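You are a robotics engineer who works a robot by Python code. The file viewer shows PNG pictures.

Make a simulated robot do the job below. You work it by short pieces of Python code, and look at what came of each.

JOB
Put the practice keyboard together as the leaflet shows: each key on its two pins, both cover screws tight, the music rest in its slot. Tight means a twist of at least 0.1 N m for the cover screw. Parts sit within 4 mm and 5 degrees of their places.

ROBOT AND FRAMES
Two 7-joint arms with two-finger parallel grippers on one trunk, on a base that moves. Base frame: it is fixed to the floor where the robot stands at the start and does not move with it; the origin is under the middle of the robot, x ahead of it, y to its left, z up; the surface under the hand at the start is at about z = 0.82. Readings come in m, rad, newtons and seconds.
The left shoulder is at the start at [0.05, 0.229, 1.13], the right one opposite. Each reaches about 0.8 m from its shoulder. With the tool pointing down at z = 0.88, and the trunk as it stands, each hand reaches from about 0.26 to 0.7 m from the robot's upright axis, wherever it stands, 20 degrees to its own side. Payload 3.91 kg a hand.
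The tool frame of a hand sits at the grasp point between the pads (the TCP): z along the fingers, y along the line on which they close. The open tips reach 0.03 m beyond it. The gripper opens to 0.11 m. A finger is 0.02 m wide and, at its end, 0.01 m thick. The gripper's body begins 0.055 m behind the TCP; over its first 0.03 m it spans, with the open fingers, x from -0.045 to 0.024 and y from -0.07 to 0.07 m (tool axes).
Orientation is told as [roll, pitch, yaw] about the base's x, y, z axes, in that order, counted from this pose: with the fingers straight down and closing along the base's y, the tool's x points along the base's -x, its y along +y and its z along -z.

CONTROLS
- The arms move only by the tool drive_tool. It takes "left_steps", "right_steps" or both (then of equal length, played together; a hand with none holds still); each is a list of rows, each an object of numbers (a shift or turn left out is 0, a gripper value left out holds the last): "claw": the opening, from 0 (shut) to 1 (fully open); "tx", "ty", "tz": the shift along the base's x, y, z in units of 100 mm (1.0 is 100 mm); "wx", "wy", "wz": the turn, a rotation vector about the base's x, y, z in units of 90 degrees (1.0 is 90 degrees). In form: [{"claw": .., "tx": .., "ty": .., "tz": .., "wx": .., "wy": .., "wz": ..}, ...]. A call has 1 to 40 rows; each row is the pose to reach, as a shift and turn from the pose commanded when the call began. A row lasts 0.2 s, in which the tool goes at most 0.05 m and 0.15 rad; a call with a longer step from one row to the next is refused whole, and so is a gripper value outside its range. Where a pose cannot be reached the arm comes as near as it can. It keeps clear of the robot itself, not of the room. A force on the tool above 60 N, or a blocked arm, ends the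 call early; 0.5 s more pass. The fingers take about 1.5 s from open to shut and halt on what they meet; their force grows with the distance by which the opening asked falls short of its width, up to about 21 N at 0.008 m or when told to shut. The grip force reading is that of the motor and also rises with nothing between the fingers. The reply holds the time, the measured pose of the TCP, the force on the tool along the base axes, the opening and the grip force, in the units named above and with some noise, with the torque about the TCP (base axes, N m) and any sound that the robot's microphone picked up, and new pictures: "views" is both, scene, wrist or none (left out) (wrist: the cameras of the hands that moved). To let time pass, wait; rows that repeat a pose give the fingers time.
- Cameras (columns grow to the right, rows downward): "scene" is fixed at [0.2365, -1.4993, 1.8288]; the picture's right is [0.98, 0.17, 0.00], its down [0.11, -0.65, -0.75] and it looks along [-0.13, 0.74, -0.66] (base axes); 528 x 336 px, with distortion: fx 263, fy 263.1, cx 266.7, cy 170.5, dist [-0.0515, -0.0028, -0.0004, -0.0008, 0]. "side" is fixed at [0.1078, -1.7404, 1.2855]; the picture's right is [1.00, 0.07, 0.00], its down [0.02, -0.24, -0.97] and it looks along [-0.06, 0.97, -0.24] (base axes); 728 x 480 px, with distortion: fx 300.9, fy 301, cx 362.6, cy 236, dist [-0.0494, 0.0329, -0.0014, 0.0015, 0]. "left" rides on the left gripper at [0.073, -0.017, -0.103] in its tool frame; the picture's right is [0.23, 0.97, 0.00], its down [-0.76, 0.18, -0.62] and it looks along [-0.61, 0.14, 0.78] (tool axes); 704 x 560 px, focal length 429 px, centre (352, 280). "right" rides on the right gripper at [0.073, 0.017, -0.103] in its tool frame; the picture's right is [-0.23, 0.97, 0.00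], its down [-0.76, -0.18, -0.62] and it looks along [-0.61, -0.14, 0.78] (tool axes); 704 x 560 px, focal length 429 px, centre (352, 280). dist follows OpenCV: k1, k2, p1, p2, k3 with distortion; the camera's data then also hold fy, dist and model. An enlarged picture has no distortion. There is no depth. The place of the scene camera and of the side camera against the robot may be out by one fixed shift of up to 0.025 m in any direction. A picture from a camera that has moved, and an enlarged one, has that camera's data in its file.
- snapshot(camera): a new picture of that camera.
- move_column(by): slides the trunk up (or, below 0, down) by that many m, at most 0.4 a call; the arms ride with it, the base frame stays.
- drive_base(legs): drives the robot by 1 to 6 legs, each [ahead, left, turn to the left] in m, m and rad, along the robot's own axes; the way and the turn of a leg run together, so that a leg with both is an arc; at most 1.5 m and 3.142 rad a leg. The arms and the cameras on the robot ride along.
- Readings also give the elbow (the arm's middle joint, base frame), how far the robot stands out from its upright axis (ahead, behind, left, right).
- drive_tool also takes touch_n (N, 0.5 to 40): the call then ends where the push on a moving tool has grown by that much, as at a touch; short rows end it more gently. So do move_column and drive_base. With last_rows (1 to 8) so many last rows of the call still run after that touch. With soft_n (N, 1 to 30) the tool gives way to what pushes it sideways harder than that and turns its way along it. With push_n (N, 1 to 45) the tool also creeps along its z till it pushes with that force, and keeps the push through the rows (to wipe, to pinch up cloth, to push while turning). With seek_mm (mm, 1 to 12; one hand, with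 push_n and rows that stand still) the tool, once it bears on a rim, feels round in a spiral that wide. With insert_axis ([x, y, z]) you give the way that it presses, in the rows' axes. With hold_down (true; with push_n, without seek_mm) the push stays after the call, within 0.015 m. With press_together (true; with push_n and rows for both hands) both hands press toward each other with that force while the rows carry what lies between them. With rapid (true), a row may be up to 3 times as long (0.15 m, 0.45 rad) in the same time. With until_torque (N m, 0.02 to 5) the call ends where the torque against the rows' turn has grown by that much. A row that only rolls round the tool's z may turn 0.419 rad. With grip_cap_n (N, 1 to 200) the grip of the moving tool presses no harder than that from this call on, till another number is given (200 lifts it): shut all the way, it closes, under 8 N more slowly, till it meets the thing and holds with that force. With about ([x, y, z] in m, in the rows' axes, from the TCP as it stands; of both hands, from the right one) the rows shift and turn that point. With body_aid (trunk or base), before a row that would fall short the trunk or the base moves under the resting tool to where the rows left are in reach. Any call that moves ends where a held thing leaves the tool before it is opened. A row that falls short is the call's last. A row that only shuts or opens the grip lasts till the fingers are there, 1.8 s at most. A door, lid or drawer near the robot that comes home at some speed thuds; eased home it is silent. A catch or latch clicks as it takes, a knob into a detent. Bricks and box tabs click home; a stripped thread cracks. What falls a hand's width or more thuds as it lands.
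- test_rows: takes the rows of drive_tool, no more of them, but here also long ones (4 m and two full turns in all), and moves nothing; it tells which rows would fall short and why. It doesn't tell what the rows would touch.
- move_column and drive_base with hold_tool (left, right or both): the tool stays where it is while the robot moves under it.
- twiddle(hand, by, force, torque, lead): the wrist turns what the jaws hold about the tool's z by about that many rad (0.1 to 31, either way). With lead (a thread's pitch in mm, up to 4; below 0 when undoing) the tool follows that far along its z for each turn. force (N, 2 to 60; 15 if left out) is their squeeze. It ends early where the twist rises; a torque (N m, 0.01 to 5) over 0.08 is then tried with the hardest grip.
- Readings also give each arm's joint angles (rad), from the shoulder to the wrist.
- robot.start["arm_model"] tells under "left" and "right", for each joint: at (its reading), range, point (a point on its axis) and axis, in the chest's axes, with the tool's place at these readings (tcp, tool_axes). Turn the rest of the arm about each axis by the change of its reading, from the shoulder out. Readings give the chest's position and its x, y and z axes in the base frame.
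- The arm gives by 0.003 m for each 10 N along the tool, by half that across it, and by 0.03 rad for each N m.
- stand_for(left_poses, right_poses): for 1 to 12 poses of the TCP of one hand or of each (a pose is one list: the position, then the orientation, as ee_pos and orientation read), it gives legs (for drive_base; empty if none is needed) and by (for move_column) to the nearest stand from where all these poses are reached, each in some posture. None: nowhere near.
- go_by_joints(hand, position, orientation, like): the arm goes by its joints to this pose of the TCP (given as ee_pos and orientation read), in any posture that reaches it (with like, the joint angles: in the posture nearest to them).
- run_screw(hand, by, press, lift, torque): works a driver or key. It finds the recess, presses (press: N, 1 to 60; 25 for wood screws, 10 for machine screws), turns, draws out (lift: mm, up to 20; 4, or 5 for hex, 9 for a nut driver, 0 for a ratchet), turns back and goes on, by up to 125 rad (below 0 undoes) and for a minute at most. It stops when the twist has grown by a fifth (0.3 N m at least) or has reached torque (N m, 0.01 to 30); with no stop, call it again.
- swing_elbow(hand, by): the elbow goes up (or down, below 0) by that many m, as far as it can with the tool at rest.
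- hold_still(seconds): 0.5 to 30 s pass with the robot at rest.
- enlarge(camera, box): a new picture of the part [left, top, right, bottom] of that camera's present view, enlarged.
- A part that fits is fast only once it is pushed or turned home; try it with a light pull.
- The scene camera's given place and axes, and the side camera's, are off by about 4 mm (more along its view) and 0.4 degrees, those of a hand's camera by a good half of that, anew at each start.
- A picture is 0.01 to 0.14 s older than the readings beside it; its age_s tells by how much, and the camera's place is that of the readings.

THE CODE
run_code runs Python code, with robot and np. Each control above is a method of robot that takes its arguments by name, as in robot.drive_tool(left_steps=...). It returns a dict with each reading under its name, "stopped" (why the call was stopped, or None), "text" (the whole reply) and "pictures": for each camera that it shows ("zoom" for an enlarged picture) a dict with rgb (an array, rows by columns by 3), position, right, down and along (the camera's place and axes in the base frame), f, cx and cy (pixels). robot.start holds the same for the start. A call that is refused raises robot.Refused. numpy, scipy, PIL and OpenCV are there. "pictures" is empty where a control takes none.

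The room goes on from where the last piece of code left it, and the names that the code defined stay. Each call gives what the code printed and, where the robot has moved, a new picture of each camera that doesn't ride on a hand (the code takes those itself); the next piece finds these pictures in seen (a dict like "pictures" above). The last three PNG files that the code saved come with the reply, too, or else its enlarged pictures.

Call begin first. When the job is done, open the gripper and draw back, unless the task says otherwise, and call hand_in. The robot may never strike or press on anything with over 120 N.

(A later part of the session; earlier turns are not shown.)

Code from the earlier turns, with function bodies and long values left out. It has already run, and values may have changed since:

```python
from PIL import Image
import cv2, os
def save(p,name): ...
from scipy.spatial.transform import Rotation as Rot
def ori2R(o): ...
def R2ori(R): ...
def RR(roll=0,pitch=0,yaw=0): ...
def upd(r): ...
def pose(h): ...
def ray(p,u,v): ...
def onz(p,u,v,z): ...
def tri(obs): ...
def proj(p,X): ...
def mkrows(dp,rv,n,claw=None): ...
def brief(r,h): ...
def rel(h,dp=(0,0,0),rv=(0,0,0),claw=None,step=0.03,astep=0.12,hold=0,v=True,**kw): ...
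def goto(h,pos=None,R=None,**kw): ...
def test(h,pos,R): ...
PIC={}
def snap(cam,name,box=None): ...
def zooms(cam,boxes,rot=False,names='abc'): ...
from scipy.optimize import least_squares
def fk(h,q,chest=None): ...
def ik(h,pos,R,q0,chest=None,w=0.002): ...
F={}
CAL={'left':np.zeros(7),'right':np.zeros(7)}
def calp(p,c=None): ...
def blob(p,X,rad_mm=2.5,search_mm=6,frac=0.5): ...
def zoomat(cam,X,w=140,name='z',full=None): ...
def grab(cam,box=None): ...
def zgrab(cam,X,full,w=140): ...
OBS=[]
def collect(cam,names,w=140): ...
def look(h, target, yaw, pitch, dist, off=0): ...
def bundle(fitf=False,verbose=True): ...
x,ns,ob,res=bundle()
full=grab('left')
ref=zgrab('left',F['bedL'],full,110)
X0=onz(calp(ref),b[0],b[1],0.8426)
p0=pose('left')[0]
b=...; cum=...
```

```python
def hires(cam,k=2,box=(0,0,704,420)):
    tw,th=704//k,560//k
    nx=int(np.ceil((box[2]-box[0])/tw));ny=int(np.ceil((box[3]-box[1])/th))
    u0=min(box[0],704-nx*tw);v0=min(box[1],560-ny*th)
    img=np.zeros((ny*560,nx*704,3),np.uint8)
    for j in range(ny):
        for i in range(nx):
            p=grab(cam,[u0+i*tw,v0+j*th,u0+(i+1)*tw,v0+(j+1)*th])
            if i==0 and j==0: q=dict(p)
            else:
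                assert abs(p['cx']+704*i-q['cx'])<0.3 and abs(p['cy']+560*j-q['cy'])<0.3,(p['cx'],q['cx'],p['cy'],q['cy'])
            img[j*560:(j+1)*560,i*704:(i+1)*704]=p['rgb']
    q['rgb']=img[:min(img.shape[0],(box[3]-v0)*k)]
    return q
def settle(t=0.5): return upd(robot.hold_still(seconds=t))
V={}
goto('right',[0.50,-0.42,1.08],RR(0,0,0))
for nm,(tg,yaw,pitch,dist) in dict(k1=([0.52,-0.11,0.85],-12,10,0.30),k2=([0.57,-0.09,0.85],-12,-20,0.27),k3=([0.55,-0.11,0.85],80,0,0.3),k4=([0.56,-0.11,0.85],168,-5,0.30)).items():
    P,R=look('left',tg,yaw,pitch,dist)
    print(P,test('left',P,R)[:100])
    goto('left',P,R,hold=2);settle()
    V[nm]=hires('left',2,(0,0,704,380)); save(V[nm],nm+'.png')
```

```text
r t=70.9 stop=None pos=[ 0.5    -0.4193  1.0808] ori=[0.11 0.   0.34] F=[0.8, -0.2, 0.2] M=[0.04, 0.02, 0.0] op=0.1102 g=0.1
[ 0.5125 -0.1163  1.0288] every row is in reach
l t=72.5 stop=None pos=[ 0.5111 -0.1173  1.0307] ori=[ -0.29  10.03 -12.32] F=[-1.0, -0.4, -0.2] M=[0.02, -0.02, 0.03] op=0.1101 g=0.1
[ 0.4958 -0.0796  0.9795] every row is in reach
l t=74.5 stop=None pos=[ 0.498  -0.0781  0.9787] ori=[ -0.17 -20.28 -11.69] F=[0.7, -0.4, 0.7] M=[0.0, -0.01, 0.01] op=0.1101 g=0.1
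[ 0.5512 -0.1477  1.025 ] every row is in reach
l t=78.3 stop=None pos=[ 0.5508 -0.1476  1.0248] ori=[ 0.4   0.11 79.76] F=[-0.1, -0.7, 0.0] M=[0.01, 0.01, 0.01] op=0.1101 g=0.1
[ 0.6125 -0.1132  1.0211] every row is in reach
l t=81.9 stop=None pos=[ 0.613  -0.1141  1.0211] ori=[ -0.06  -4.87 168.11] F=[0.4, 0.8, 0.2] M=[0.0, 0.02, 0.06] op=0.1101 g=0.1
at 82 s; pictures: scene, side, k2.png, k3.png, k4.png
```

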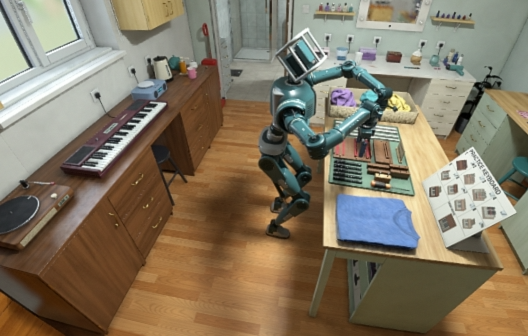

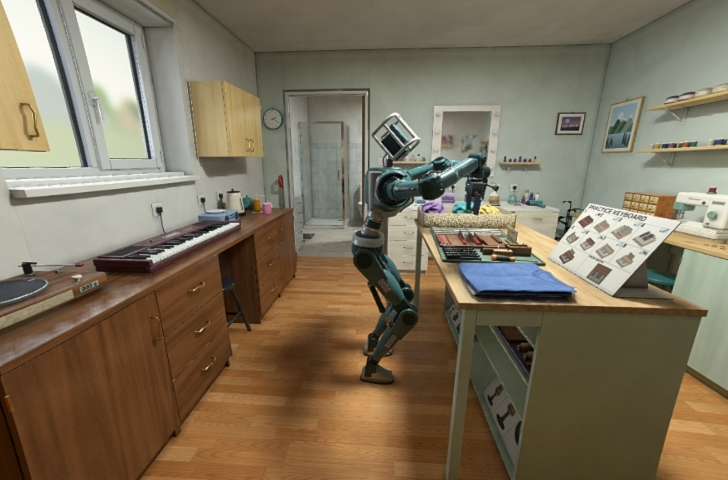

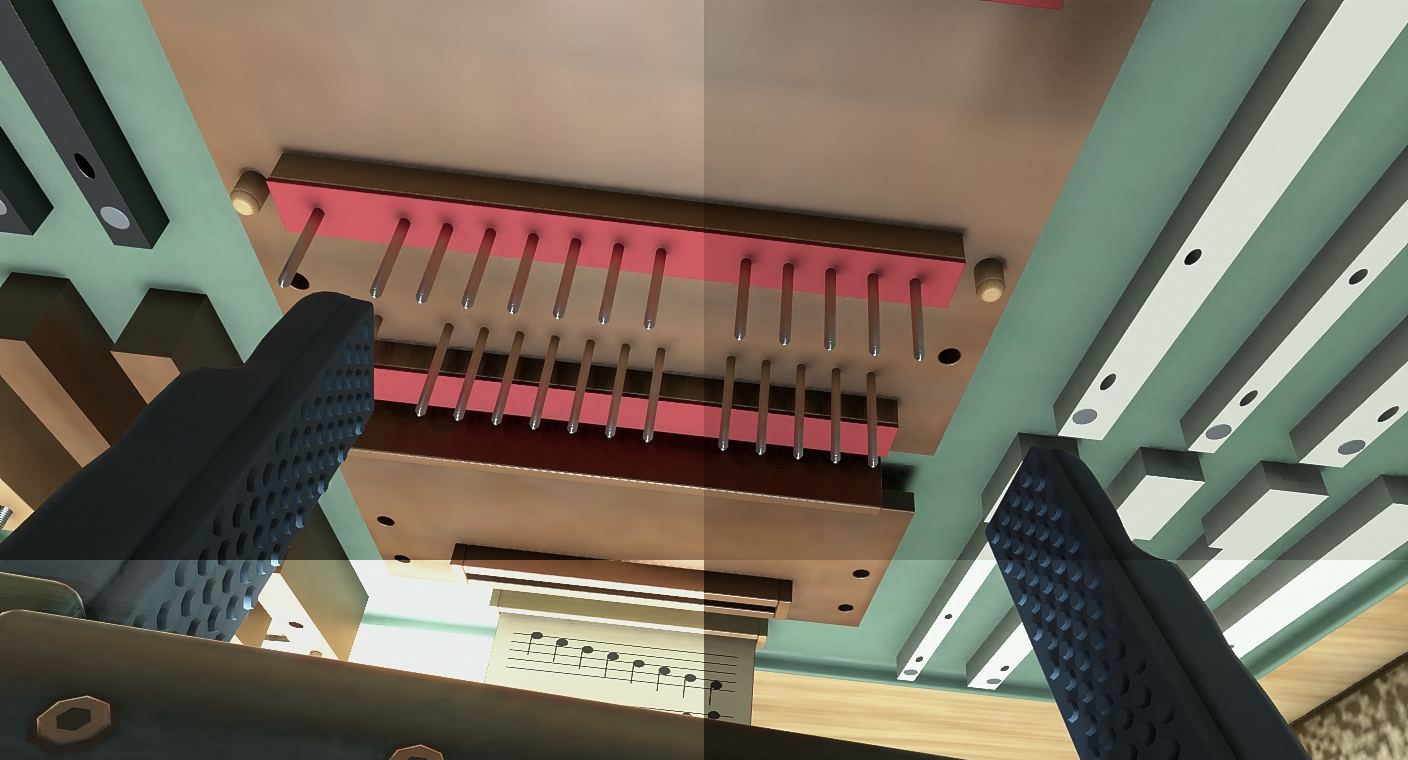

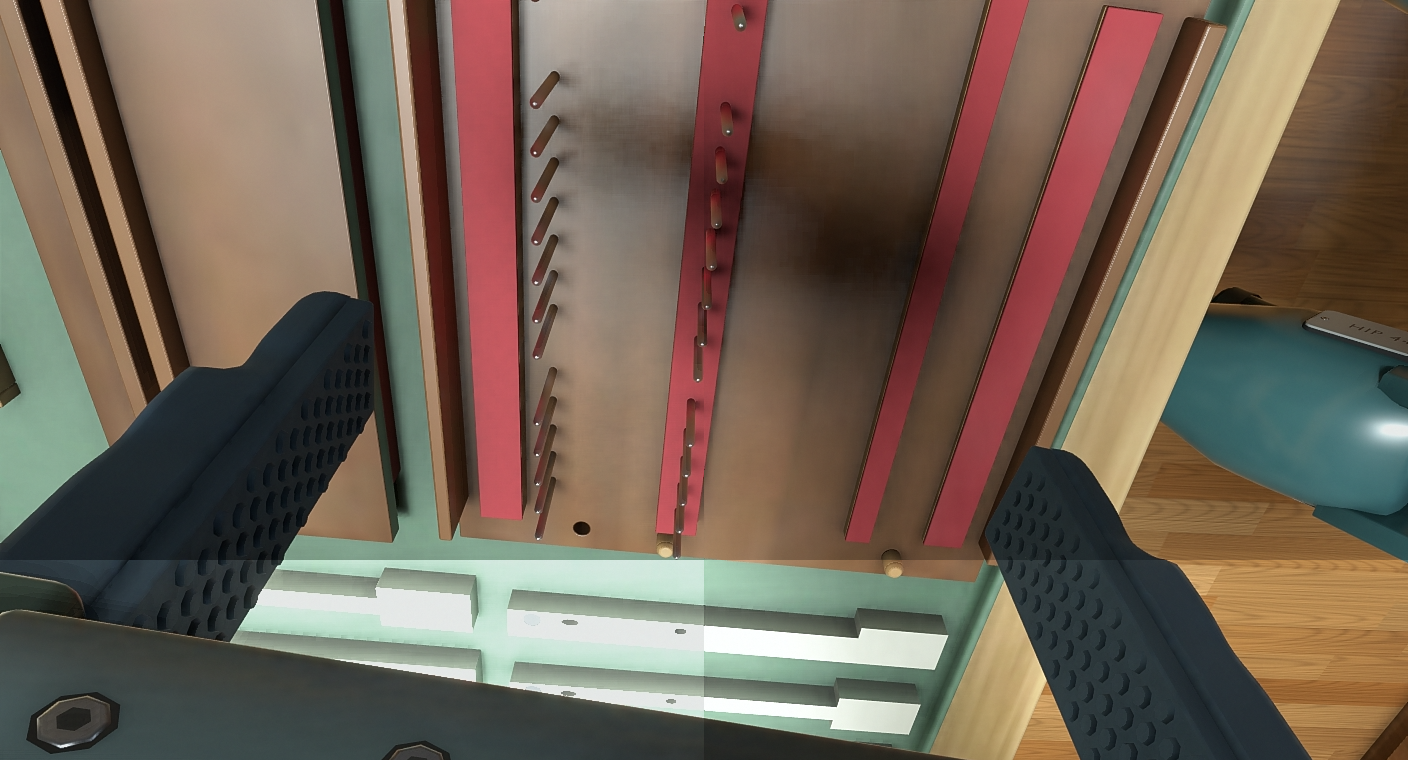

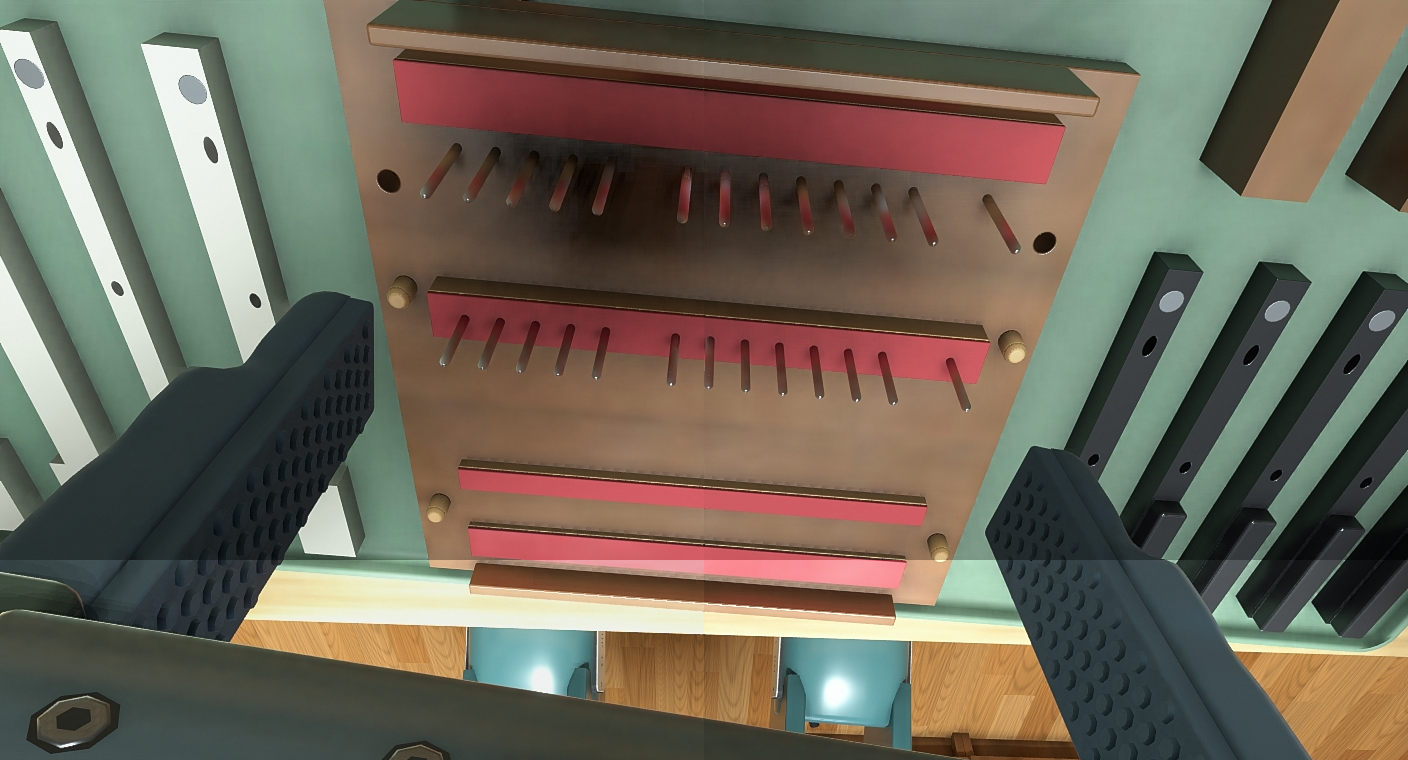

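View /workdir/runs/start0/k1.png

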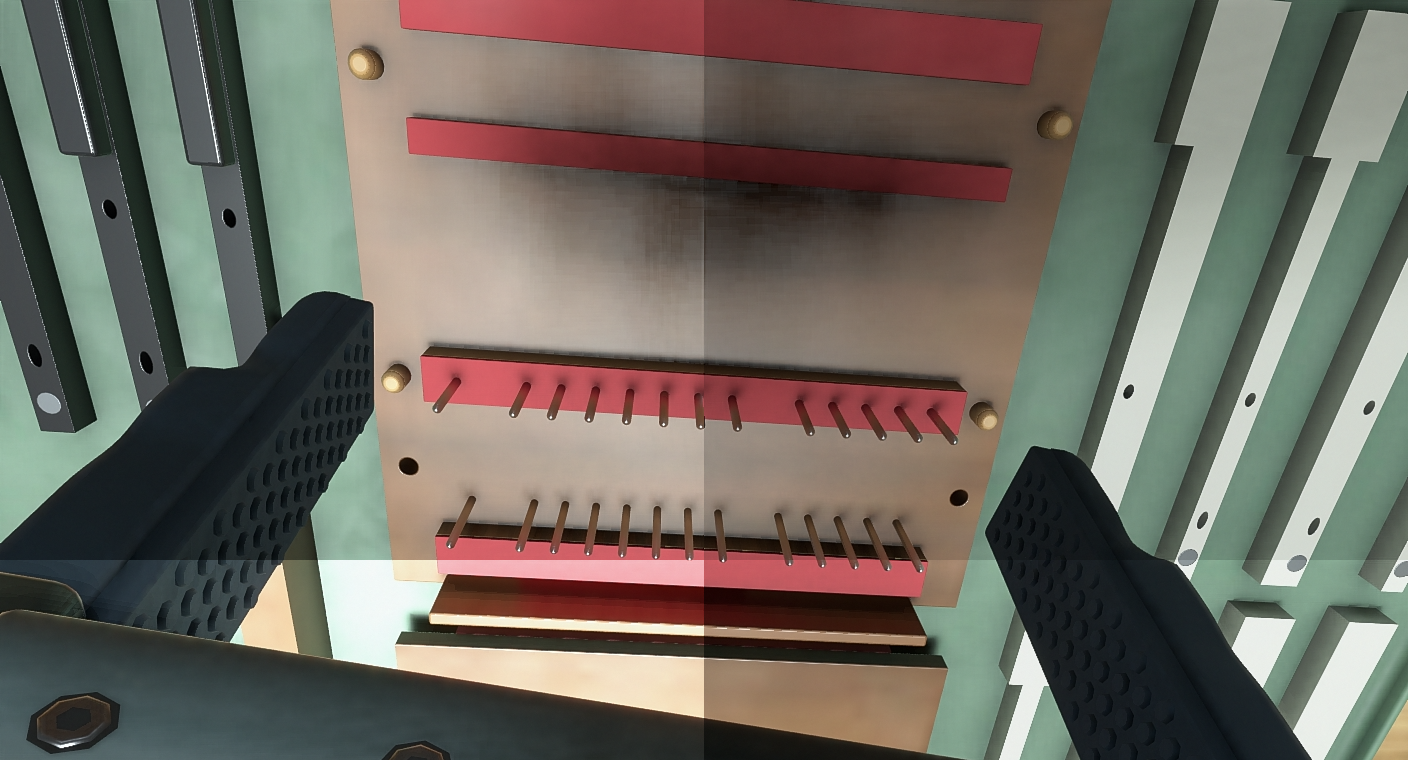

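```python
PK={'k1':dict(balFR=(421,356),balFL=(966,392),balBR=(424,401),balBL=(960,434),midFR=(406,118),midFL=(1012,169),midBR=(410,153),midBL=(1006,202),frBR=(401,28),frBL=(1032,85),frFL=(1042,25),bkFR=(436,536),bkFL=(928,561),bkBR=(438,574),bkBL=(922,597),hR=(408,466),hL=(959,498),dFR=(361,63),dFL=(1060,125),dMR=(392,381),dML=(989,419),cBR=(395,579),cBL=(956,606),pC=(954,441),pC2=(437,409),rC=(921,569),rC2=(450,545),wFR=(430,613),wBL=(926,646)),
'k4':dict(balBL=(428,292),balBR=(990,341),balFL=(432,337),balFR=(976,383),midBL=(458,467),midBR=(927,505),midFL=(461,488),midFR=(922,525),frBL=(468,527),frBR=(907,561),frFL=(471,555),frFR=(901,589),bkBL=(394,59),bkBR=(1065,126),bkFL=(401,122),bkFR=(1047,183),hL=(388,181),hR=(1044,243),dML=(398,297),dMR=(1016,353),dFL=(436,514),dFR=(940,554),cBR=(1140,74),cFL=(430,566),cFR=(935,605),pC=(443,362),pC2=(967,407),rC=(425,194),rC2=(1017,249),wBL=(368,25),wFR=(1095,115),sFL=(471,593),sFR=(894,624)),
'k2':dict(balFR=(268,179),balFL=(965,263),balBR=(287,230),balBL=(948,308),bkFL=(898,428),hL=(949,356),dMR=(243,203),dML=(991,292),pC=(920,356),pC2=(284,284),rC=(873,463),cBL=(933,455),midBL=(1060,10)),
'k3':dict(frBR=(1108,8),frFR=(1163,13),frBL=(924,544),frFL=(962,546),midBL=(846,540),midFL=(870,542),balBL=(656,533),balFL=(696,535),bkBL=(481,516),bkFL=(521,519),hL=(582,528),dML=(665,550),dFL=(895,570),pC2=(742,27),cBL=(460,536),cFL=(976,581),sFR=(1226,25),wBL=(440,538))}
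def movecam(q,d):
    Rn=Rot.from_rotvec(d[3:6]).as_matrix(); o=dict(q)
    o['position']=q['position']+d[:3]
    for k in('right','down','along'): o[k]=Rn@q[k]
    return o
def ba(PK,V,sig_px=1.0):
    vs=list(PK); ns=sorted({n for v in vs for n in PK[v] if sum(n in PK[w] for w in vs)>=2})
    Q={v:calp(V[v]) for v in vs}
    X0=[tri([(Q[v],*PK[v][n]) for v in vs if n in PK[v]])[0] for n in ns]
    def f(x):
        res=[]
        for i,v in enumerate(vs):
            q=movecam(Q[v],x[6*i:6*i+6])
            for n in PK[v]:
                if n in ns:
                    j=6*len(vs)+3*ns.index(n); res+=list((proj(q,x[j:j+3])-np.array(PK[v][n])-0.5)/sig_px)
            res+=list(x[6*i:6*i+3]/0.0009)+list(x[6*i+3:6*i+6]/0.002)
        return np.array(res)
    s=least_squares(f,np.r_[np.zeros(6*len(vs)),np.concatenate(X0)],loss='soft_l1',x_scale=1e-3)
    print('rms',np.sqrt((s.fun**2).mean()),np.abs(s.fun).max())
    return {n:s.x[6*len(vs)+3*i:6*len(vs)+3*i+3] for i,n in enumerate(ns)},{v:movecam(Q[v],s.x[6*i:6*i+6]) for i,v in enumerate(vs)},s.x[:6*len(vs)].reshape(-1,6)
KP,KQ,dd=ba(PK,V);print(dd*1000)
o=(KP['pC']+KP['pC2'])/2; d=sum(KP[a+'L']-KP[a+'R'] for a in('balF','balB','midF','midB','bkF','bkB')); yaw=np.arctan2(-d[0],d[1]); print(o,np.degrees(yaw))
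o=(KP['balFL']+KP['balFR']+KP['balBL']+KP['balBR'])/4; o[2]=(KP['hL'][2]+KP['hR'][2])/2;print(o)
Rz=lambda a:Rot.from_euler('z',a).as_matrix()
for n in KP: print(n,(Rz(yaw).T@(KP[n]-o)*1000).round(1))
```

```text
rms 0.5593452088113587 2.05793692281145
[[-0.3084  0.3818 -0.7189  1.1185  0.1851 -0.144 ]
 [ 0.6791 -0.1787 -0.1804  0.4469  0.0249  0.2853]
 [ 0.1093 -0.3389  0.9161 -2.2077  0.0738  0.3597]
 [-0.3913  0.1427  0.0971  0.1295 -0.573  -0.2287]]
[ 0.549  -0.1111  0.8837] -3.963393301688436
[ 0.5489 -0.1111  0.8422]
balBL [ 7.9 94.3 12.6]
balBR [  8.  -94.1  11.9]
balFL [-7.9 93.7 12.8]
balFR [ -8.  -93.9  12.1]
bkBL [76.1 93.7 12.9]
bkBR [ 76.1 -93.7  13.1]
bkFL [60.2 93.9 12.9]
bkFR [ 60.3 -94.1  12.4]
cBL [ 88.3 115.3  -0.9]
cBR [  87.8 -115.    -0.9]
cFL [-132.9  115.5   -1.3]
dFL [-92.  104.8   9.1]
dFR [ -92.2 -105.1    9.1]
dML [  3.4 105.3   9.1]
dMR [   2.8 -105.4    9. ]
frBL [-102.2   94.4    4.3]
frBR [-101.9  -94.     4.6]
frFL [-117.7   93.6    4.8]
frFR [-116.2  -94.6    7.3]
hL [ 38.1 105.1  -0.1]
hR [  37.8 -105.1    0.1]
midBL [-69.   94.1   6.3]
midBR [-69.1 -94.    6. ]
midFL [-78.8  93.6   7.1]
midFR [-78.7 -94.1   7.3]
pC [ 0.2 82.4 41.3]
pC2 [  0.  -82.3  41.6]
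rC [50.1 82.4 37.6]
rC2 [ 50.1 -82.6  37.5]
sFR [-131.1  -94.3   14.5]
wBL [87.8 93.3 30. ]
wFR [ 83.7 -94.   29.1]
at 82 s; pictures: none, as the robot has not moved
```

```python
src=r'''
from scipy.ndimage import map_coordinates
def mkT(pos,R):
    T=np.eye(4);T[:3,:3]=R;T[:3,3]=pos;return T
def app(T,P): return np.asarray(P)@T[:3,:3].T+T[:3,3]
def dT(T,d):
    return T@mkT(d[:3],Rot.from_rotvec(d[3:6]).as_matrix())
def camT(q): return mkT(q['position'],np.stack([q['right'],q['down'],q['along']],1))
def ypr(T):
    e=np.degrees(Rot.from_matrix(T[:3,:3]).as_euler('xyz')); return f"{(T[:3,3]*1000).round(2)} rpy {e.round(2)}"
# primitives in mm: ('seg',a,b,n) ('ell',c,rx,ry,n) ('pin',x,y,z0,z1,r) ('cyl',x,y,z0,z1,r)
def seg(a,b,step=2.5,n=None):
    L=np.linalg.norm(np.array(a,float)-np.array(b,float)); return ('seg',a,b,n or max(3,int(round(L/step/4))*4+1))
def rect(x0,x1,y0,y1,z,nx=6,ny=60):
    return [('seg',(x0,y0,z),(x1,y0,z),nx),('seg',(x0,y1,z),(x1,y1,z),nx),('seg',(x0,y0,z),(x0,y1,z),ny),('seg',(x1,y0,z),(x1,y1,z),ny)]
def samples(prims,c):
    P=[];Tn=[];I=[]
    for i,pr in enumerate(prims):
        k=pr[0]
        if k=='seg':
            a,b=np.array(pr[1],float),np.array(pr[2],float);f=((np.arange(pr[3])+0.8)/(pr[3]+0.6))[:,None]
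            p=a+f*(b-a);t=np.tile((b-a)/np.linalg.norm(b-a),(len(p),1))
        elif k=='ell':
            th=np.arange(pr[4])*2*np.pi/pr[4]
            p=np.array(pr[1],float)+np.c_[pr[2]*np.cos(th),pr[3]*np.sin(th),0*th];t=np.c_[-pr[2]*np.sin(th),pr[3]*np.cos(th),0*th];t/=np.linalg.norm(t,axis=1)[:,None]
        elif k in('pin','cyl'):
            _,x,y,z0,z1,r=pr; zc=z1-r if k=='pin' else z1
            v=np.array([x,y,zc])-c; s=np.array([-v[1],v[0],0]);s/=np.linalg.norm(s)+1e-9
            z=np.linspace(z0,zc,6); ax=np.c_[0*z+x,0*z+y,z]
            p=np.r_[ax+r*s,ax-r*s];t=np.tile([0,0,1.],(12,1))
            if k=='pin':
                v/=np.linalg.norm(v);u=np.cross(v,s);u*=np.sign(u[2]);th=np.radians([45,70,90,110,135])[:,None]
                p=np.r_[p,np.array([x,y,zc])+r*(np.cos(th)*s+np.sin(th)*u)];t=np.r_[t,-np.sin(th)*s+np.cos(th)*u]
        P.append(p);Tn.append(t);I.append(np.full(len(p),i))
    return np.concatenate(P)/1000,np.concatenate(Tn),np.concatenate(I)
def hidden(c,P,occ,eps=0.0008):
    h=np.zeros(len(P),bool)
    for T,boxes in occ:
        Ti=np.linalg.inv(T);o=app(Ti,c);D=app(Ti,P)-o;L=np.linalg.norm(D,axis=1)
        D=np.where(np.abs(D)<1e-12,1e-12,D)
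        for lo,hi in boxes:
            t0=(np.array(lo)/1000-o)/D;t1=(np.array(hi)/1000-o)/D
            tn=np.minimum(t0,t1).max(1);tf=np.maximum(t0,t1).min(1)
            h|=(tn<tf)&(tf>0)&(tn<1-eps/L)&((np.minimum(tf,1)-tn)*L>0.0003)
    return h
MOUNT={}
def toolT(q,h):  # tool pose that goes with this (calibrated) picture
    return camT(q)@np.linalg.inv(MOUNT[h])
def handocc(q,h,op):
    w=op*500
    bx=[((-12,w,-10),(12,w+14,31)),((-12,-w-14,-10),(12,-w,31)),((-13,w,-56),(13,w+24,0)),((-13,-w-24,-56),(13,-w,0)),((-47,-80,-90),(26,80,-53))]
    return [(toolT(q,h),bx)]
def prep(q):
    if 'g' not in q:
        im=cv2.GaussianBlur(np.sqrt(q['rgb'].astype(np.float32)+8)*12,(0,0),0.9)
        gx=cv2.Sobel(im,cv2.CV_32F,1,0,ksize=3)/8;gy=cv2.Sobel(im,cv2.CV_32F,0,1,ksize=3)/8
        for u in range(704,im.shape[1],704): gx[:,u-4:u+4]=0;gy[:,u-4:u+4]=0
        for v in range(560,im.shape[0],560): gx[v-4:v+4]=0;gy[v-4:v+4]=0
        q['g']=(gx,gy)
    return q['g']
def gradn(q,uv,n):  # uv (N,M,2), n (N,2)
    gx,gy=prep(q); mx=(uv[...,0]-.5).astype(np.float32);my=(uv[...,1]-.5).astype(np.float32)
    a=cv2.remap(gx,mx,my,cv2.INTER_LINEAR,borderValue=0);b=cv2.remap(gy,mx,my,cv2.INTER_LINEAR,borderValue=0)
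    return a*n[:,None,0:1]+b*n[:,None,1:2]
def vis(q,T,prims,occ):
    c=app(np.linalg.inv(T),q['position'])*1000
    P,Tn,I=samples(prims,c);W=app(T,P);uv=proj(q,W);t=proj(q,app(T,P+Tn*1e-4))-uv
    t/=np.linalg.norm(t,axis=1)[:,None]+1e-12;n=np.c_[-t[:,1],t[:,0]]
    H,Wd=q['rgb'].shape[:2]
    ok=(uv[:,0]>4)&(uv[:,0]<Wd-4)&(uv[:,1]>4)&(uv[:,1]<H-4)&((W-q['position'])@q['along']>0.02)&~hidden(q['position'],W,occ)
    return P,uv,t,n,ok,I
def edges(q,T,prims,occ,w,thr=2.5):
    P,uv,t,n,ok,I=vis(q,T,prims,occ);idx=np.where(ok)[0]
    if len(idx)==0: return idx,np.zeros((0,2)),np.zeros((0,2))
    uv,t,n=uv[idx],t[idx],n[idx];s=np.arange(-w-1,w+1.01,0.5)
    g=sum(gradn(q,uv[:,None]+s[None,:,None]*n[:,None]+k*t[:,None],n) for k in(-1.5,0,1.5))/3
    g=np.linalg.norm(g,axis=2)
    lm=np.zeros_like(g,bool);lm[:,1:-1]=(g[:,1:-1]>=g[:,:-2])&(g[:,1:-1]>g[:,2:])&(g[:,1:-1]>thr)
    sc=np.where(lm,np.minimum(g,40)**0.8*np.exp(-0.5*(s/(0.8*w))**2),0);j=sc.argmax(1);r=np.arange(len(j));good=sc[r,j]>0
    j=np.clip(j,1,len(s)-2);a,b,c=g[r,j-1],g[r,j],g[r,j+1];off=s[j]+0.25*(a-c)/np.minimum(a-2*b+c,-1e-6)
    return idx[good],(uv+off[:,None]*n)[good],n[good]
def coarse(q,T,prims,occ,rng=3,st=0.3,yaws=(0,)):
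    best=None
    for yw in yaws:
        T1=dT(T,np.array([0,0,0,0,0,np.radians(yw)]))
        P,uv,t,n,ok,I=vis(q,T1,prims,occ);P,n=P[ok],n[ok]
        g=np.arange(-rng,rng+1e-6,st)/1000;D=np.array([(a,b,0) for a in g for b in g])
        uv=proj(q,app(T1,P[:,None]+D[None]))
        sc=np.minimum(np.linalg.norm(gradn(q,uv,n),axis=2),12).mean(0);j=sc.argmax()
        if best is None or sc[j]>best[0]: best=(sc[j],dT(T1,np.r_[D[j],0,0,0]))
    return best[1]
def fit(q,T0,prims,occ=(),selfbox=None,sig=(3,3,1.0,0.2,0.2,1.5),rng=3,ws=(6,4,3,2),yaws=(0,),st=0.3):
    sig=np.r_[np.array(sig[:3])/1000,np.radians(sig[3:])]
    oc=lambda T:list(occ)+([(T,selfbox)] if selfbox else [])
    T=coarse(q,T0,prims,oc(T0),rng,st,yaws) if rng else T0
    D=np.linalg.inv(T0)@T;x=np.r_[D[:3,3],Rot.from_matrix(D[:3,:3]).as_rotvec()]
    for w in ws:
        T=dT(T0,x);idx,e,n=edges(q,T,prims,oc(T),w)
        P=samples(prims,app(np.linalg.inv(T),q['position'])*1000)[0][idx]
        def f(x):
            r=((proj(q,app(dT(T0,x),P))-e)*n).sum(1);s=max(0.6,w/4)
            r=np.sign(r)*s*np.sqrt(np.log1p((r/s)**2))
            return np.r_[r/2.0,x/sig]
        so=least_squares(f,x,x_scale=sig);x=so.x
    T=dT(T0,x);r=((proj(q,app(T,P))-e)*n).sum(1);nv=vis(q,T,prims,oc(T))[4].sum()
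    cov=np.linalg.inv(so.jac.T@so.jac);sd=np.sqrt(np.diag(cov))
    return T,dict(n=int((np.abs(r)<1.2).sum()),of=int(nv),med=round(float(np.median(np.abs(r))),2),sd=np.r_[sd[:3]*1000,np.degrees(sd[3:])].round(2))
def overlay(q,items,name,crop=None,scale=1):
    im=q['rgb'].copy()
    if scale!=1: im=cv2.resize(im,None,fx=scale,fy=scale,interpolation=cv2.INTER_CUBIC)
    for T,prims,occ,col in items:
        P,uv,t,n,ok,I=vis(q,T,prims,occ)
        for u in uv[ok]: cv2.circle(im,(int((u[0]*scale-.5)*16),int((u[1]*scale-.5)*16)),18,col,-1,cv2.LINE_AA,4)
    if crop: im=im[int(crop[1]*scale):int(crop[3]*scale),int(crop[0]*scale):int(crop[2]*scale)]
    Image.fromarray(im).save(name+'.png')
def multifit(qs,Ts,gen,par,free,occs,boxgen=None,ws=(6,4,3,2),psig=2.0):
    par=dict(par);Ts=list(Ts);p0=np.array([par[k] for k in free],float);Tin=list(Ts);x=np.r_[np.zeros(6*len(qs)),p0]
    sg=np.r_[[0.0009]*3,[0.002]*2,0.003]
    for w in ws:
        pr=gen(par);E=[]
        for q,T,oc in zip(qs,Ts,occs):
            E.append(edges(q,T,pr,list(oc)+([(T,boxgen(par))] if boxgen else []),w)+(app(np.linalg.inv(T),q['position'])*1000,))
        def f(x):
            pp=dict(par);pp.update(zip(free,x[6*len(qs):]));pr=gen(pp);res=[]
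            for i,q in enumerate(qs):
                idx,e,n,c=E[i];P=samples(pr,c)[0][idx]
                r=((proj(q,app(dT(Tin[i],x[6*i:6*i+6]),P))-e)*n).sum(1);s=max(0.6,w/4)
                res+=[np.sign(r)*s*np.sqrt(np.log1p((r/s)**2))/2,x[6*i:6*i+6]/sg]
            return np.concatenate(res+[(x[6*len(qs):]-p0)/psig])
        so=least_squares(f,x,x_scale=np.r_[np.tile(sg,len(qs)),np.ones(len(free))],max_nfev=12);x=so.x
        par.update(zip(free,x[6*len(qs):]));Ts=[dT(Tin[i],x[6*i:6*i+6]) for i in range(len(qs))]
    sd=np.sqrt(np.diag(np.linalg.inv(so.jac.T@so.jac)))[6*len(qs):]
    print({k:(round(float(par[k]),2),round(float(s),2)) for k,s in zip(free,sd)},'med',np.median(np.abs(so.fun))*2)
    return par,Ts
'''
open('lib1.py','w').write(src); exec(src)
for h in('left','right'):
    sg=-1 if h=='left' else 1
    ps=[o[1] for o in OBS if o[1]['cam']==h]+[p for p in PIC.values() if p['cam']==h]
    Ms=[np.linalg.inv(mkT(*p['tcp']))@camT(calp(p)) for p in ps]
    MOUNT[h]=mkT(np.mean([M[:3,3] for M in Ms],0),Rot.from_matrix([M[:3,:3] for M in Ms]).mean().as_matrix()); print(h,MOUNT[h])
YP={n:82.25-11.75*k for n,k in zip(['C','C#','D','D#','E','F','F#','G','G#','A','A#','B','C2'],[0,1,2,3,4,6,7,8,9,10,11,12,14])}
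BP=dict(zb=12.5,zk=13,zm=6.5,zf=4.5,W=94,hb=8,k0=60,k1=76,m0=-79,m1=-69,f0=-118,f1=-102,p1=42.5,p2=38.5,r=1.5,xr=50,hx=38,hy=105,hr=3.7,z0=-0.3,Wb=115,xb=88,xf=-132,zw=30,ps=1.0,px=0)
def bedprims(p,pins=True,zlo=16):
    W=p['W'];pr=rect(-p['hb'],p['hb'],-W,W,p['zb'])+rect(p['k0'],p['k1'],-W,W,p['zk'])+rect(p['m0'],p['m1'],-W,W,p['zm'],4)+rect(p['f0'],p['f1'],-W,W,p['zf'])
    pr+=[('ell',(p['hx'],s*p['hy'],0),p['hr'],p['hr'],16) for s in(1,-1)]
    pr+=[('seg',(p['xf'],s*p['Wb'],p['z0']),(p['xb'],s*p['Wb'],p['z0']),40) for s in(1,-1)]
    if pins:
        for y in YP.values(): pr+=[('pin',p['px'],y*p['ps'],zlo,p['p1'],p['r']),('pin',p['xr'],y*p['ps'],zlo-8,p['p2'],p['r'])]
    return pr
def bedbox(p):
    W=p['W'];return [((-p['hb'],-W,0),(p['hb'],W,p['zb'])),((p['k0'],-W,0),(p['k1'],W,p['zk'])),((84,-W,0),(88,W,30)),((-132,-W,0),(-126,W,14.5))]
TB=mkT(o,Rz(yaw))
qs=[calp(V[v]) for v in V];Ts=[];occs=[]
for q in qs:
    oc=handocc(q,'left',0.11);T,inf=fit(q,TB,bedprims(BP),oc,bedbox(BP));print(ypr(T),inf);Ts.append(T);occs.append(oc)
BP2,Ts=multifit(qs,Ts,bedprims,BP,[k for k in BP if k not in('hy',)],occs,bedbox,ws=(4,3,2))
for T in Ts: print(ypr(T))
overlay(qs[1],[(Ts[1],bedprims(BP2),occs[1]+[(Ts[1],bedbox(BP2))],(0,255,0))],'a',crop=(600,150,1100,500),scale=2)
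```

```text
left [[ 0.2226 -0.7618 -0.6084  0.072 ]
 [ 0.9749  0.174   0.1388 -0.0168]
 [ 0.0001 -0.624   0.7814 -0.1026]
 [ 0.      0.      0.      1.    ]]
right [[-0.2268 -0.762  -0.6065  0.0724]
 [ 0.9739 -0.1769 -0.1419  0.0178]
 [ 0.0008 -0.6229  0.7823 -0.104 ]
 [ 0.      0.      0.      1.    ]]
[ 549.36 -112.14  842.79] rpy [ 0.03 -0.06 -3.98] {'n': 941, 'of': 1018, 'med': 0.24, 'sd': array([0.04, 0.04, 0.12, 0.07, 0.08, 0.03])}
[ 548.49 -110.56  841.47] rpy [ 0.29  0.12 -3.89] {'n': 685, 'of': 724, 'med': 0.23, 'sd': array([0.1 , 0.04, 0.11, 0.06, 0.08, 0.06])}
[ 549.5  -111.72  842.57] rpy [ 0.04  0.26 -3.9 ] {'n': 874, 'of': 971, 'med': 0.36, 'sd': array([0.03, 0.09, 0.15, 0.07, 0.07, 0.03])}
[ 548.2  -110.89  842.71] rpy [-0.13  0.22 -3.98] {'n': 983, 'of': 1075, 'med': 0.24, 'sd': array([0.07, 0.04, 0.12, 0.05, 0.05, 0.04])}
{'zb': (12.97, 0.22), 'zk': (13.16, 0.22), 'zm': (7.18, 0.27), 'zf': (5.12, 0.31), 'W': (93.9, 0.13), 'hb': (7.89, 0.04), 'k0': (60.09, 0.1), 'k1': (75.89, 0.11), 'm0': (-78.8, 0.12), 'm1': (-69.07, 0.11), 'f0': (-117.66, 0.18), 'f1': (-101.89, 0.14), 'p1': (42.58, 0.22), 'p2': (38.71, 0.23), 'r': (1.46, 0.02), 'xr': (49.99, 0.09), 'hx': (38.0, 0.13), 'hr': (3.44, 0.08), 'z0': (-0.08, 0.54), 'Wb': (114.99, 0.26), 'xb': (88.0, 2.0), 'xf': (-132.0, 2.0), 'zw': (30.0, 2.0), 'ps': (1.0, 0.0), 'px': (0.01, 0.06)} med 0.14377715250667678
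[ 549.27 -112.16  842.8 ] rpy [ 0.04 -0.06 -3.96]
[ 548.4  -110.54  841.27] rpy [ 0.32  0.07 -3.88]
[ 549.49 -111.74  842.48] rpy [ 0.01  0.27 -3.89]
[ 548.26 -110.9   842.44] rpy [-0.14  0.15 -3.97]
at 82 s; pictures: a.png
```

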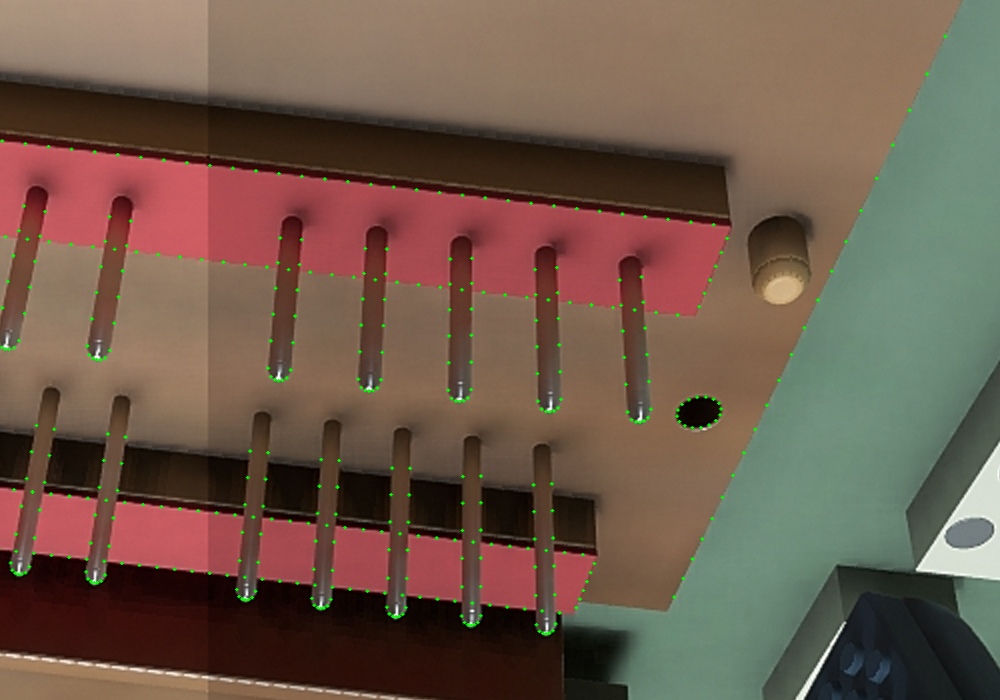

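```python
BP.update(zb=13,zk=13,zm=7,zf=5,W=93.9,hb=7.9,k0=60.1,k1=75.9,m0=-78.9,m1=-69.1,f0=-117.8,f1=-102,p1=42.6,p2=38.7,r=1.47,hr=3.45,z0=0)
TB=mkT(np.mean([T[:3,3] for T in Ts],0),Rz(np.radians(-3.93)))
for nm,(tg,yaw,pitch,dist) in dict(w1=([0.55,0.11,0.84],168,5,0.26),w2=([0.53,0.11,0.84],80,0,0.28),w3=([0.70,0.10,0.84],-12,0,0.28)).items():
    P,R=look('left',tg,yaw,pitch,dist)
    print(P,test('left',P,R)[:100])
    goto('left',P,R,hold=2);settle()
    V[nm]=hires('left',2,(0,0,704,380)); save(V[nm],nm+'.png')
```

```text
[0.5609 0.1122 0.9794] every row is in reach
l t=84.5 stop=None pos=[0.5597 0.113  0.9796] ori=[  0.23   4.98 168.11] F=[0.1, 0.4, 0.8] M=[0.02, 0.02, -0.02] op=0.1101 g=0.1
[0.5309 0.0798 0.9965] every row is in reach
l t=88.1 stop=None pos=[0.5316 0.08   0.996 ] ori=[-0.11  0.   79.98] F=[-0.4, 1.1, -0.8] M=[-0.01, 0.01, 0.01] op=0.1101 g=0.0
[0.6698 0.1002 0.9965] every row is in reach
l t=91.9 stop=None pos=[0.6698 0.0999 0.9963] ori=[  0.06  -0.17 -11.97] F=[-0.8, -0.3, 0.5] M=[-0.02, -0.04, 0.0] op=0.1101 g=0.0
at 92 s; pictures: scene, side, w1.png, w2.png, w3.png
```

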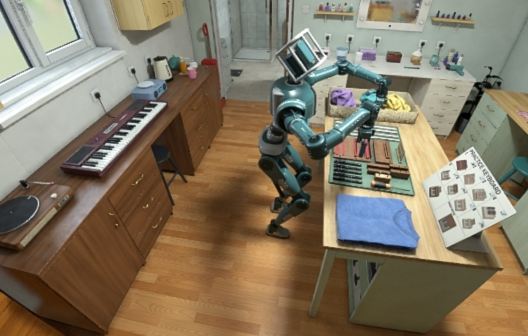

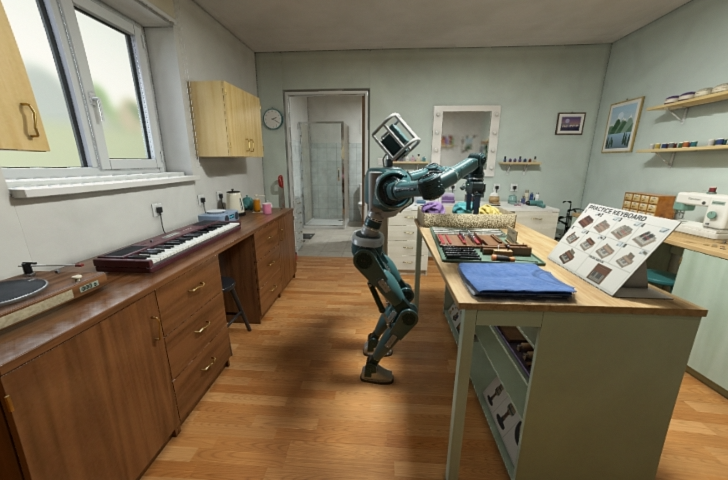

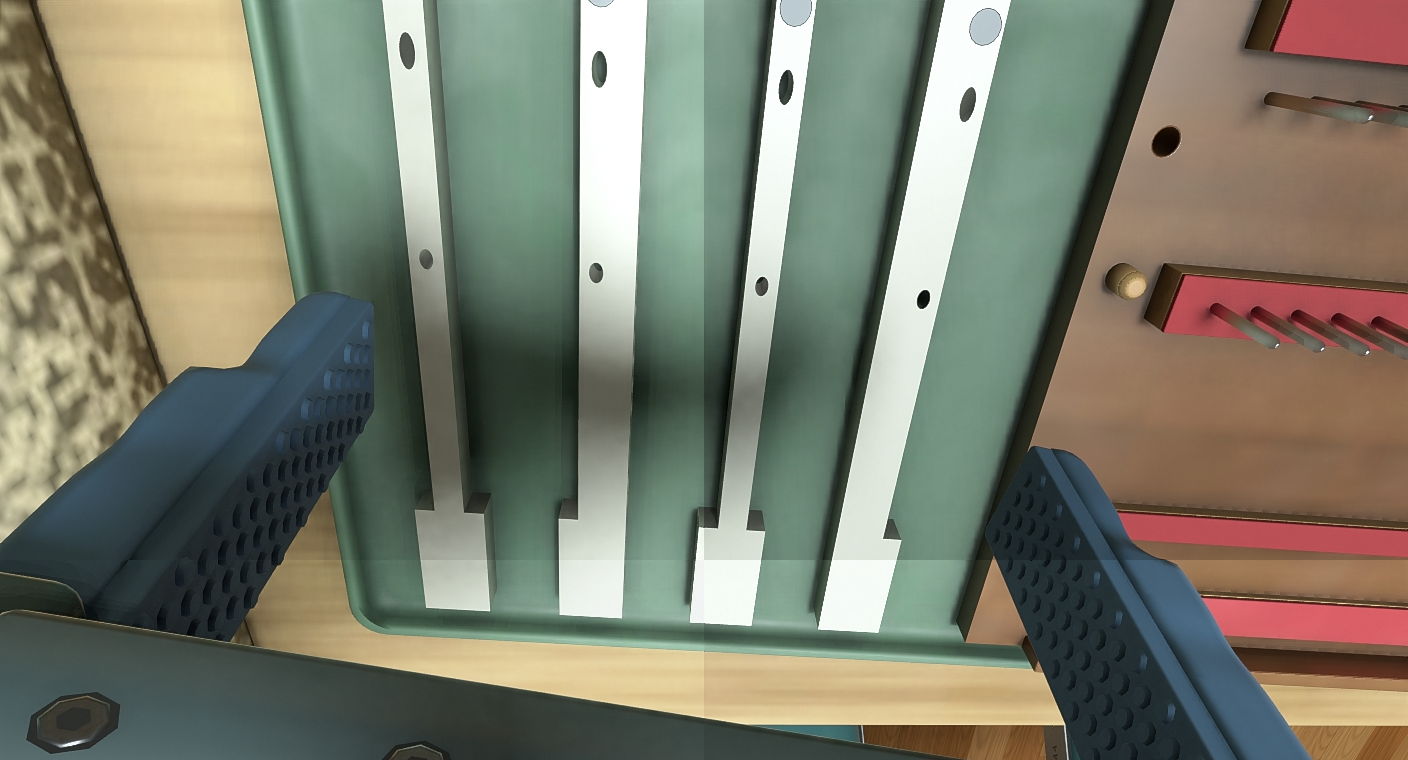

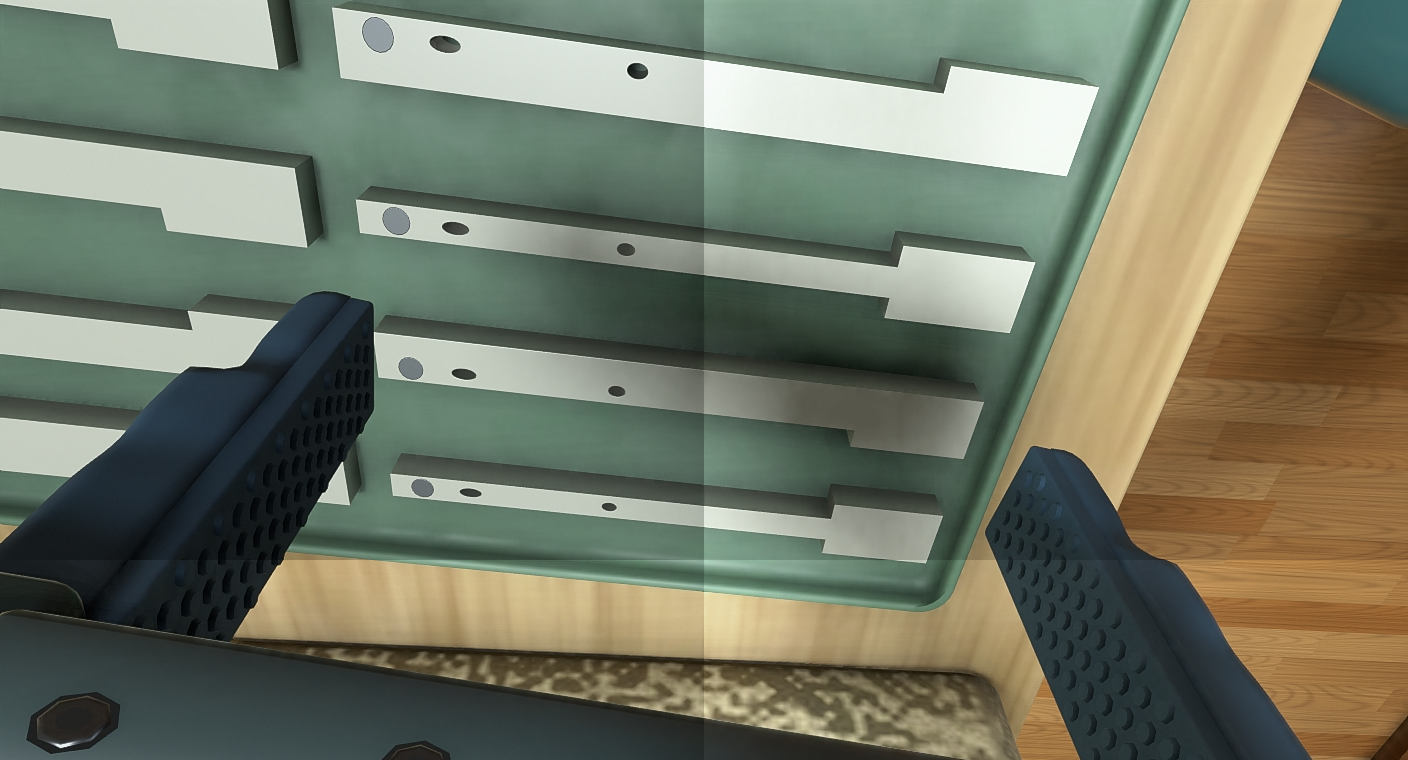

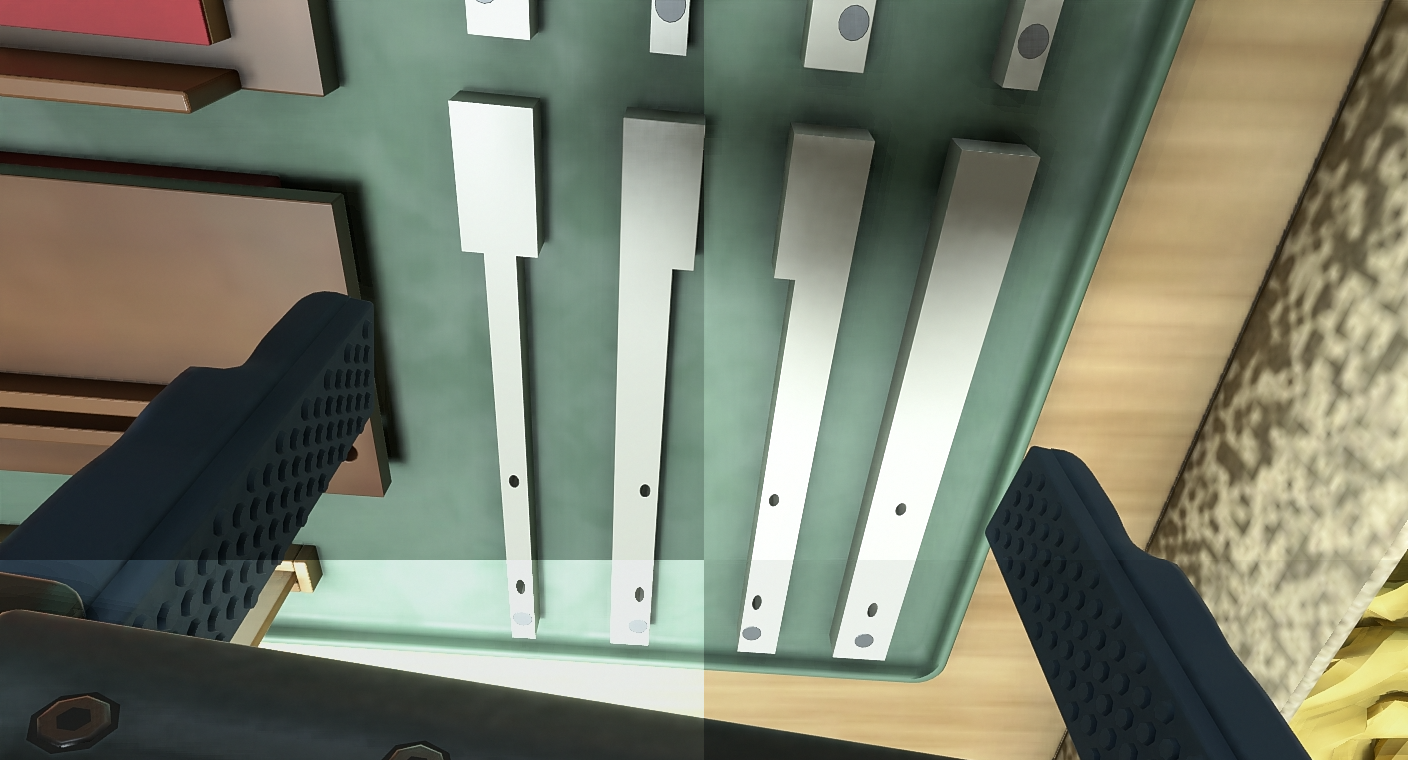

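```python
q=calp(V['w2']);zt=0.842
h=onz(q,637.5,71.5,zt);s_=onz(q,445.5,44.5,zt);a=np.arctan2(*(s_-h)[[1,0]]);print(h,np.degrees(a))
for n,uv in dict(slot=(445,44),lead=(378,35),rearR=(332,8),rearL=(341,78),stepin=(945,93),stepout=(951,66),frR=(1098,87),frL=(1066,176)).items():
    print(n,(Rz(a).T@(onz(q,uv[0]+.5,uv[1]+.5,zt)-h)*1000).round(1))
h=onz(q,626.5,249.5,zt)
for n,uv in dict(slot=(455,228),rearR=(356,199),rearL=(360,232),stepin=(898,266),stepout=(903,246),frR=(1034,262),frL=(1010,333),stepL=(884,317),stepinL=(888,297)).items():
    print(n,(Rz(a).T@(onz(q,uv[0]+.5,uv[1]+.5,zt)-h)*1000).round(1))
def height(q,top,bot,ztop):
    X=onz(q,*top,ztop);zs=np.linspace(ztop-0.08,ztop+0.08,1601);uv=proj(q,np.c_[0*zs+X[0],0*zs+X[1],zs]);d=np.linalg.norm(uv-np.array(bot),axis=1);return round((zs[d.argmin()]-ztop)*1000,1),round(d.min(),1)
print(height(q,(390,474),(400,455),zt),height(q,(941,516),(935,495),zt),height(q,(356,199),(370,186),zt))
h=onz(calp(V['w3']),514.5,481.5,zt);print(h)
for uv in [(645,491),(774,500),(901,509)]: print(onz(calp(V['w3']),*uv,zt))
```

```text
[0.5503 0.0471 0.842 ] -4.105774975459823
slot [49.9 -0.   0. ]
lead [67.   0.1  0. ]
rearR [77.9 -4.5  0. ]
rearL [77.8 11.3  0. ]
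stepin [-82.2  -5.    0. ]
stepout [-81.9 -11.3   0. ]
frR [-122.2  -11.4    0. ]
frL [-122.3   11.1    0. ]
slot [50.2  0.1  0. ]
rearR [78.1 -4.6  0. ]
rearL [78.1  4.7  0. ]
stepin [-81.7  -5.1   0. ]
stepout [-81.6 -11.1   0. ]
frR [-121.9  -11.3    0. ]
frL [-122.5   11.3    0. ]
stepL [-81.6  11.1   0. ]
stepinL [-81.2   4.7   0. ]
(np.float64(-12.8), np.float64(0.1)) (np.float64(-13.4), np.float64(1.6)) (np.float64(-13.2), np.float64(0.1))
[0.7661 0.0339 0.842 ]
[0.7694 0.0805 0.842 ]
[0.7725 0.1273 0.842 ]
[0.7757 0.1741 0.842 ]
at 92 s; pictures: none, as the robot has not moved
```

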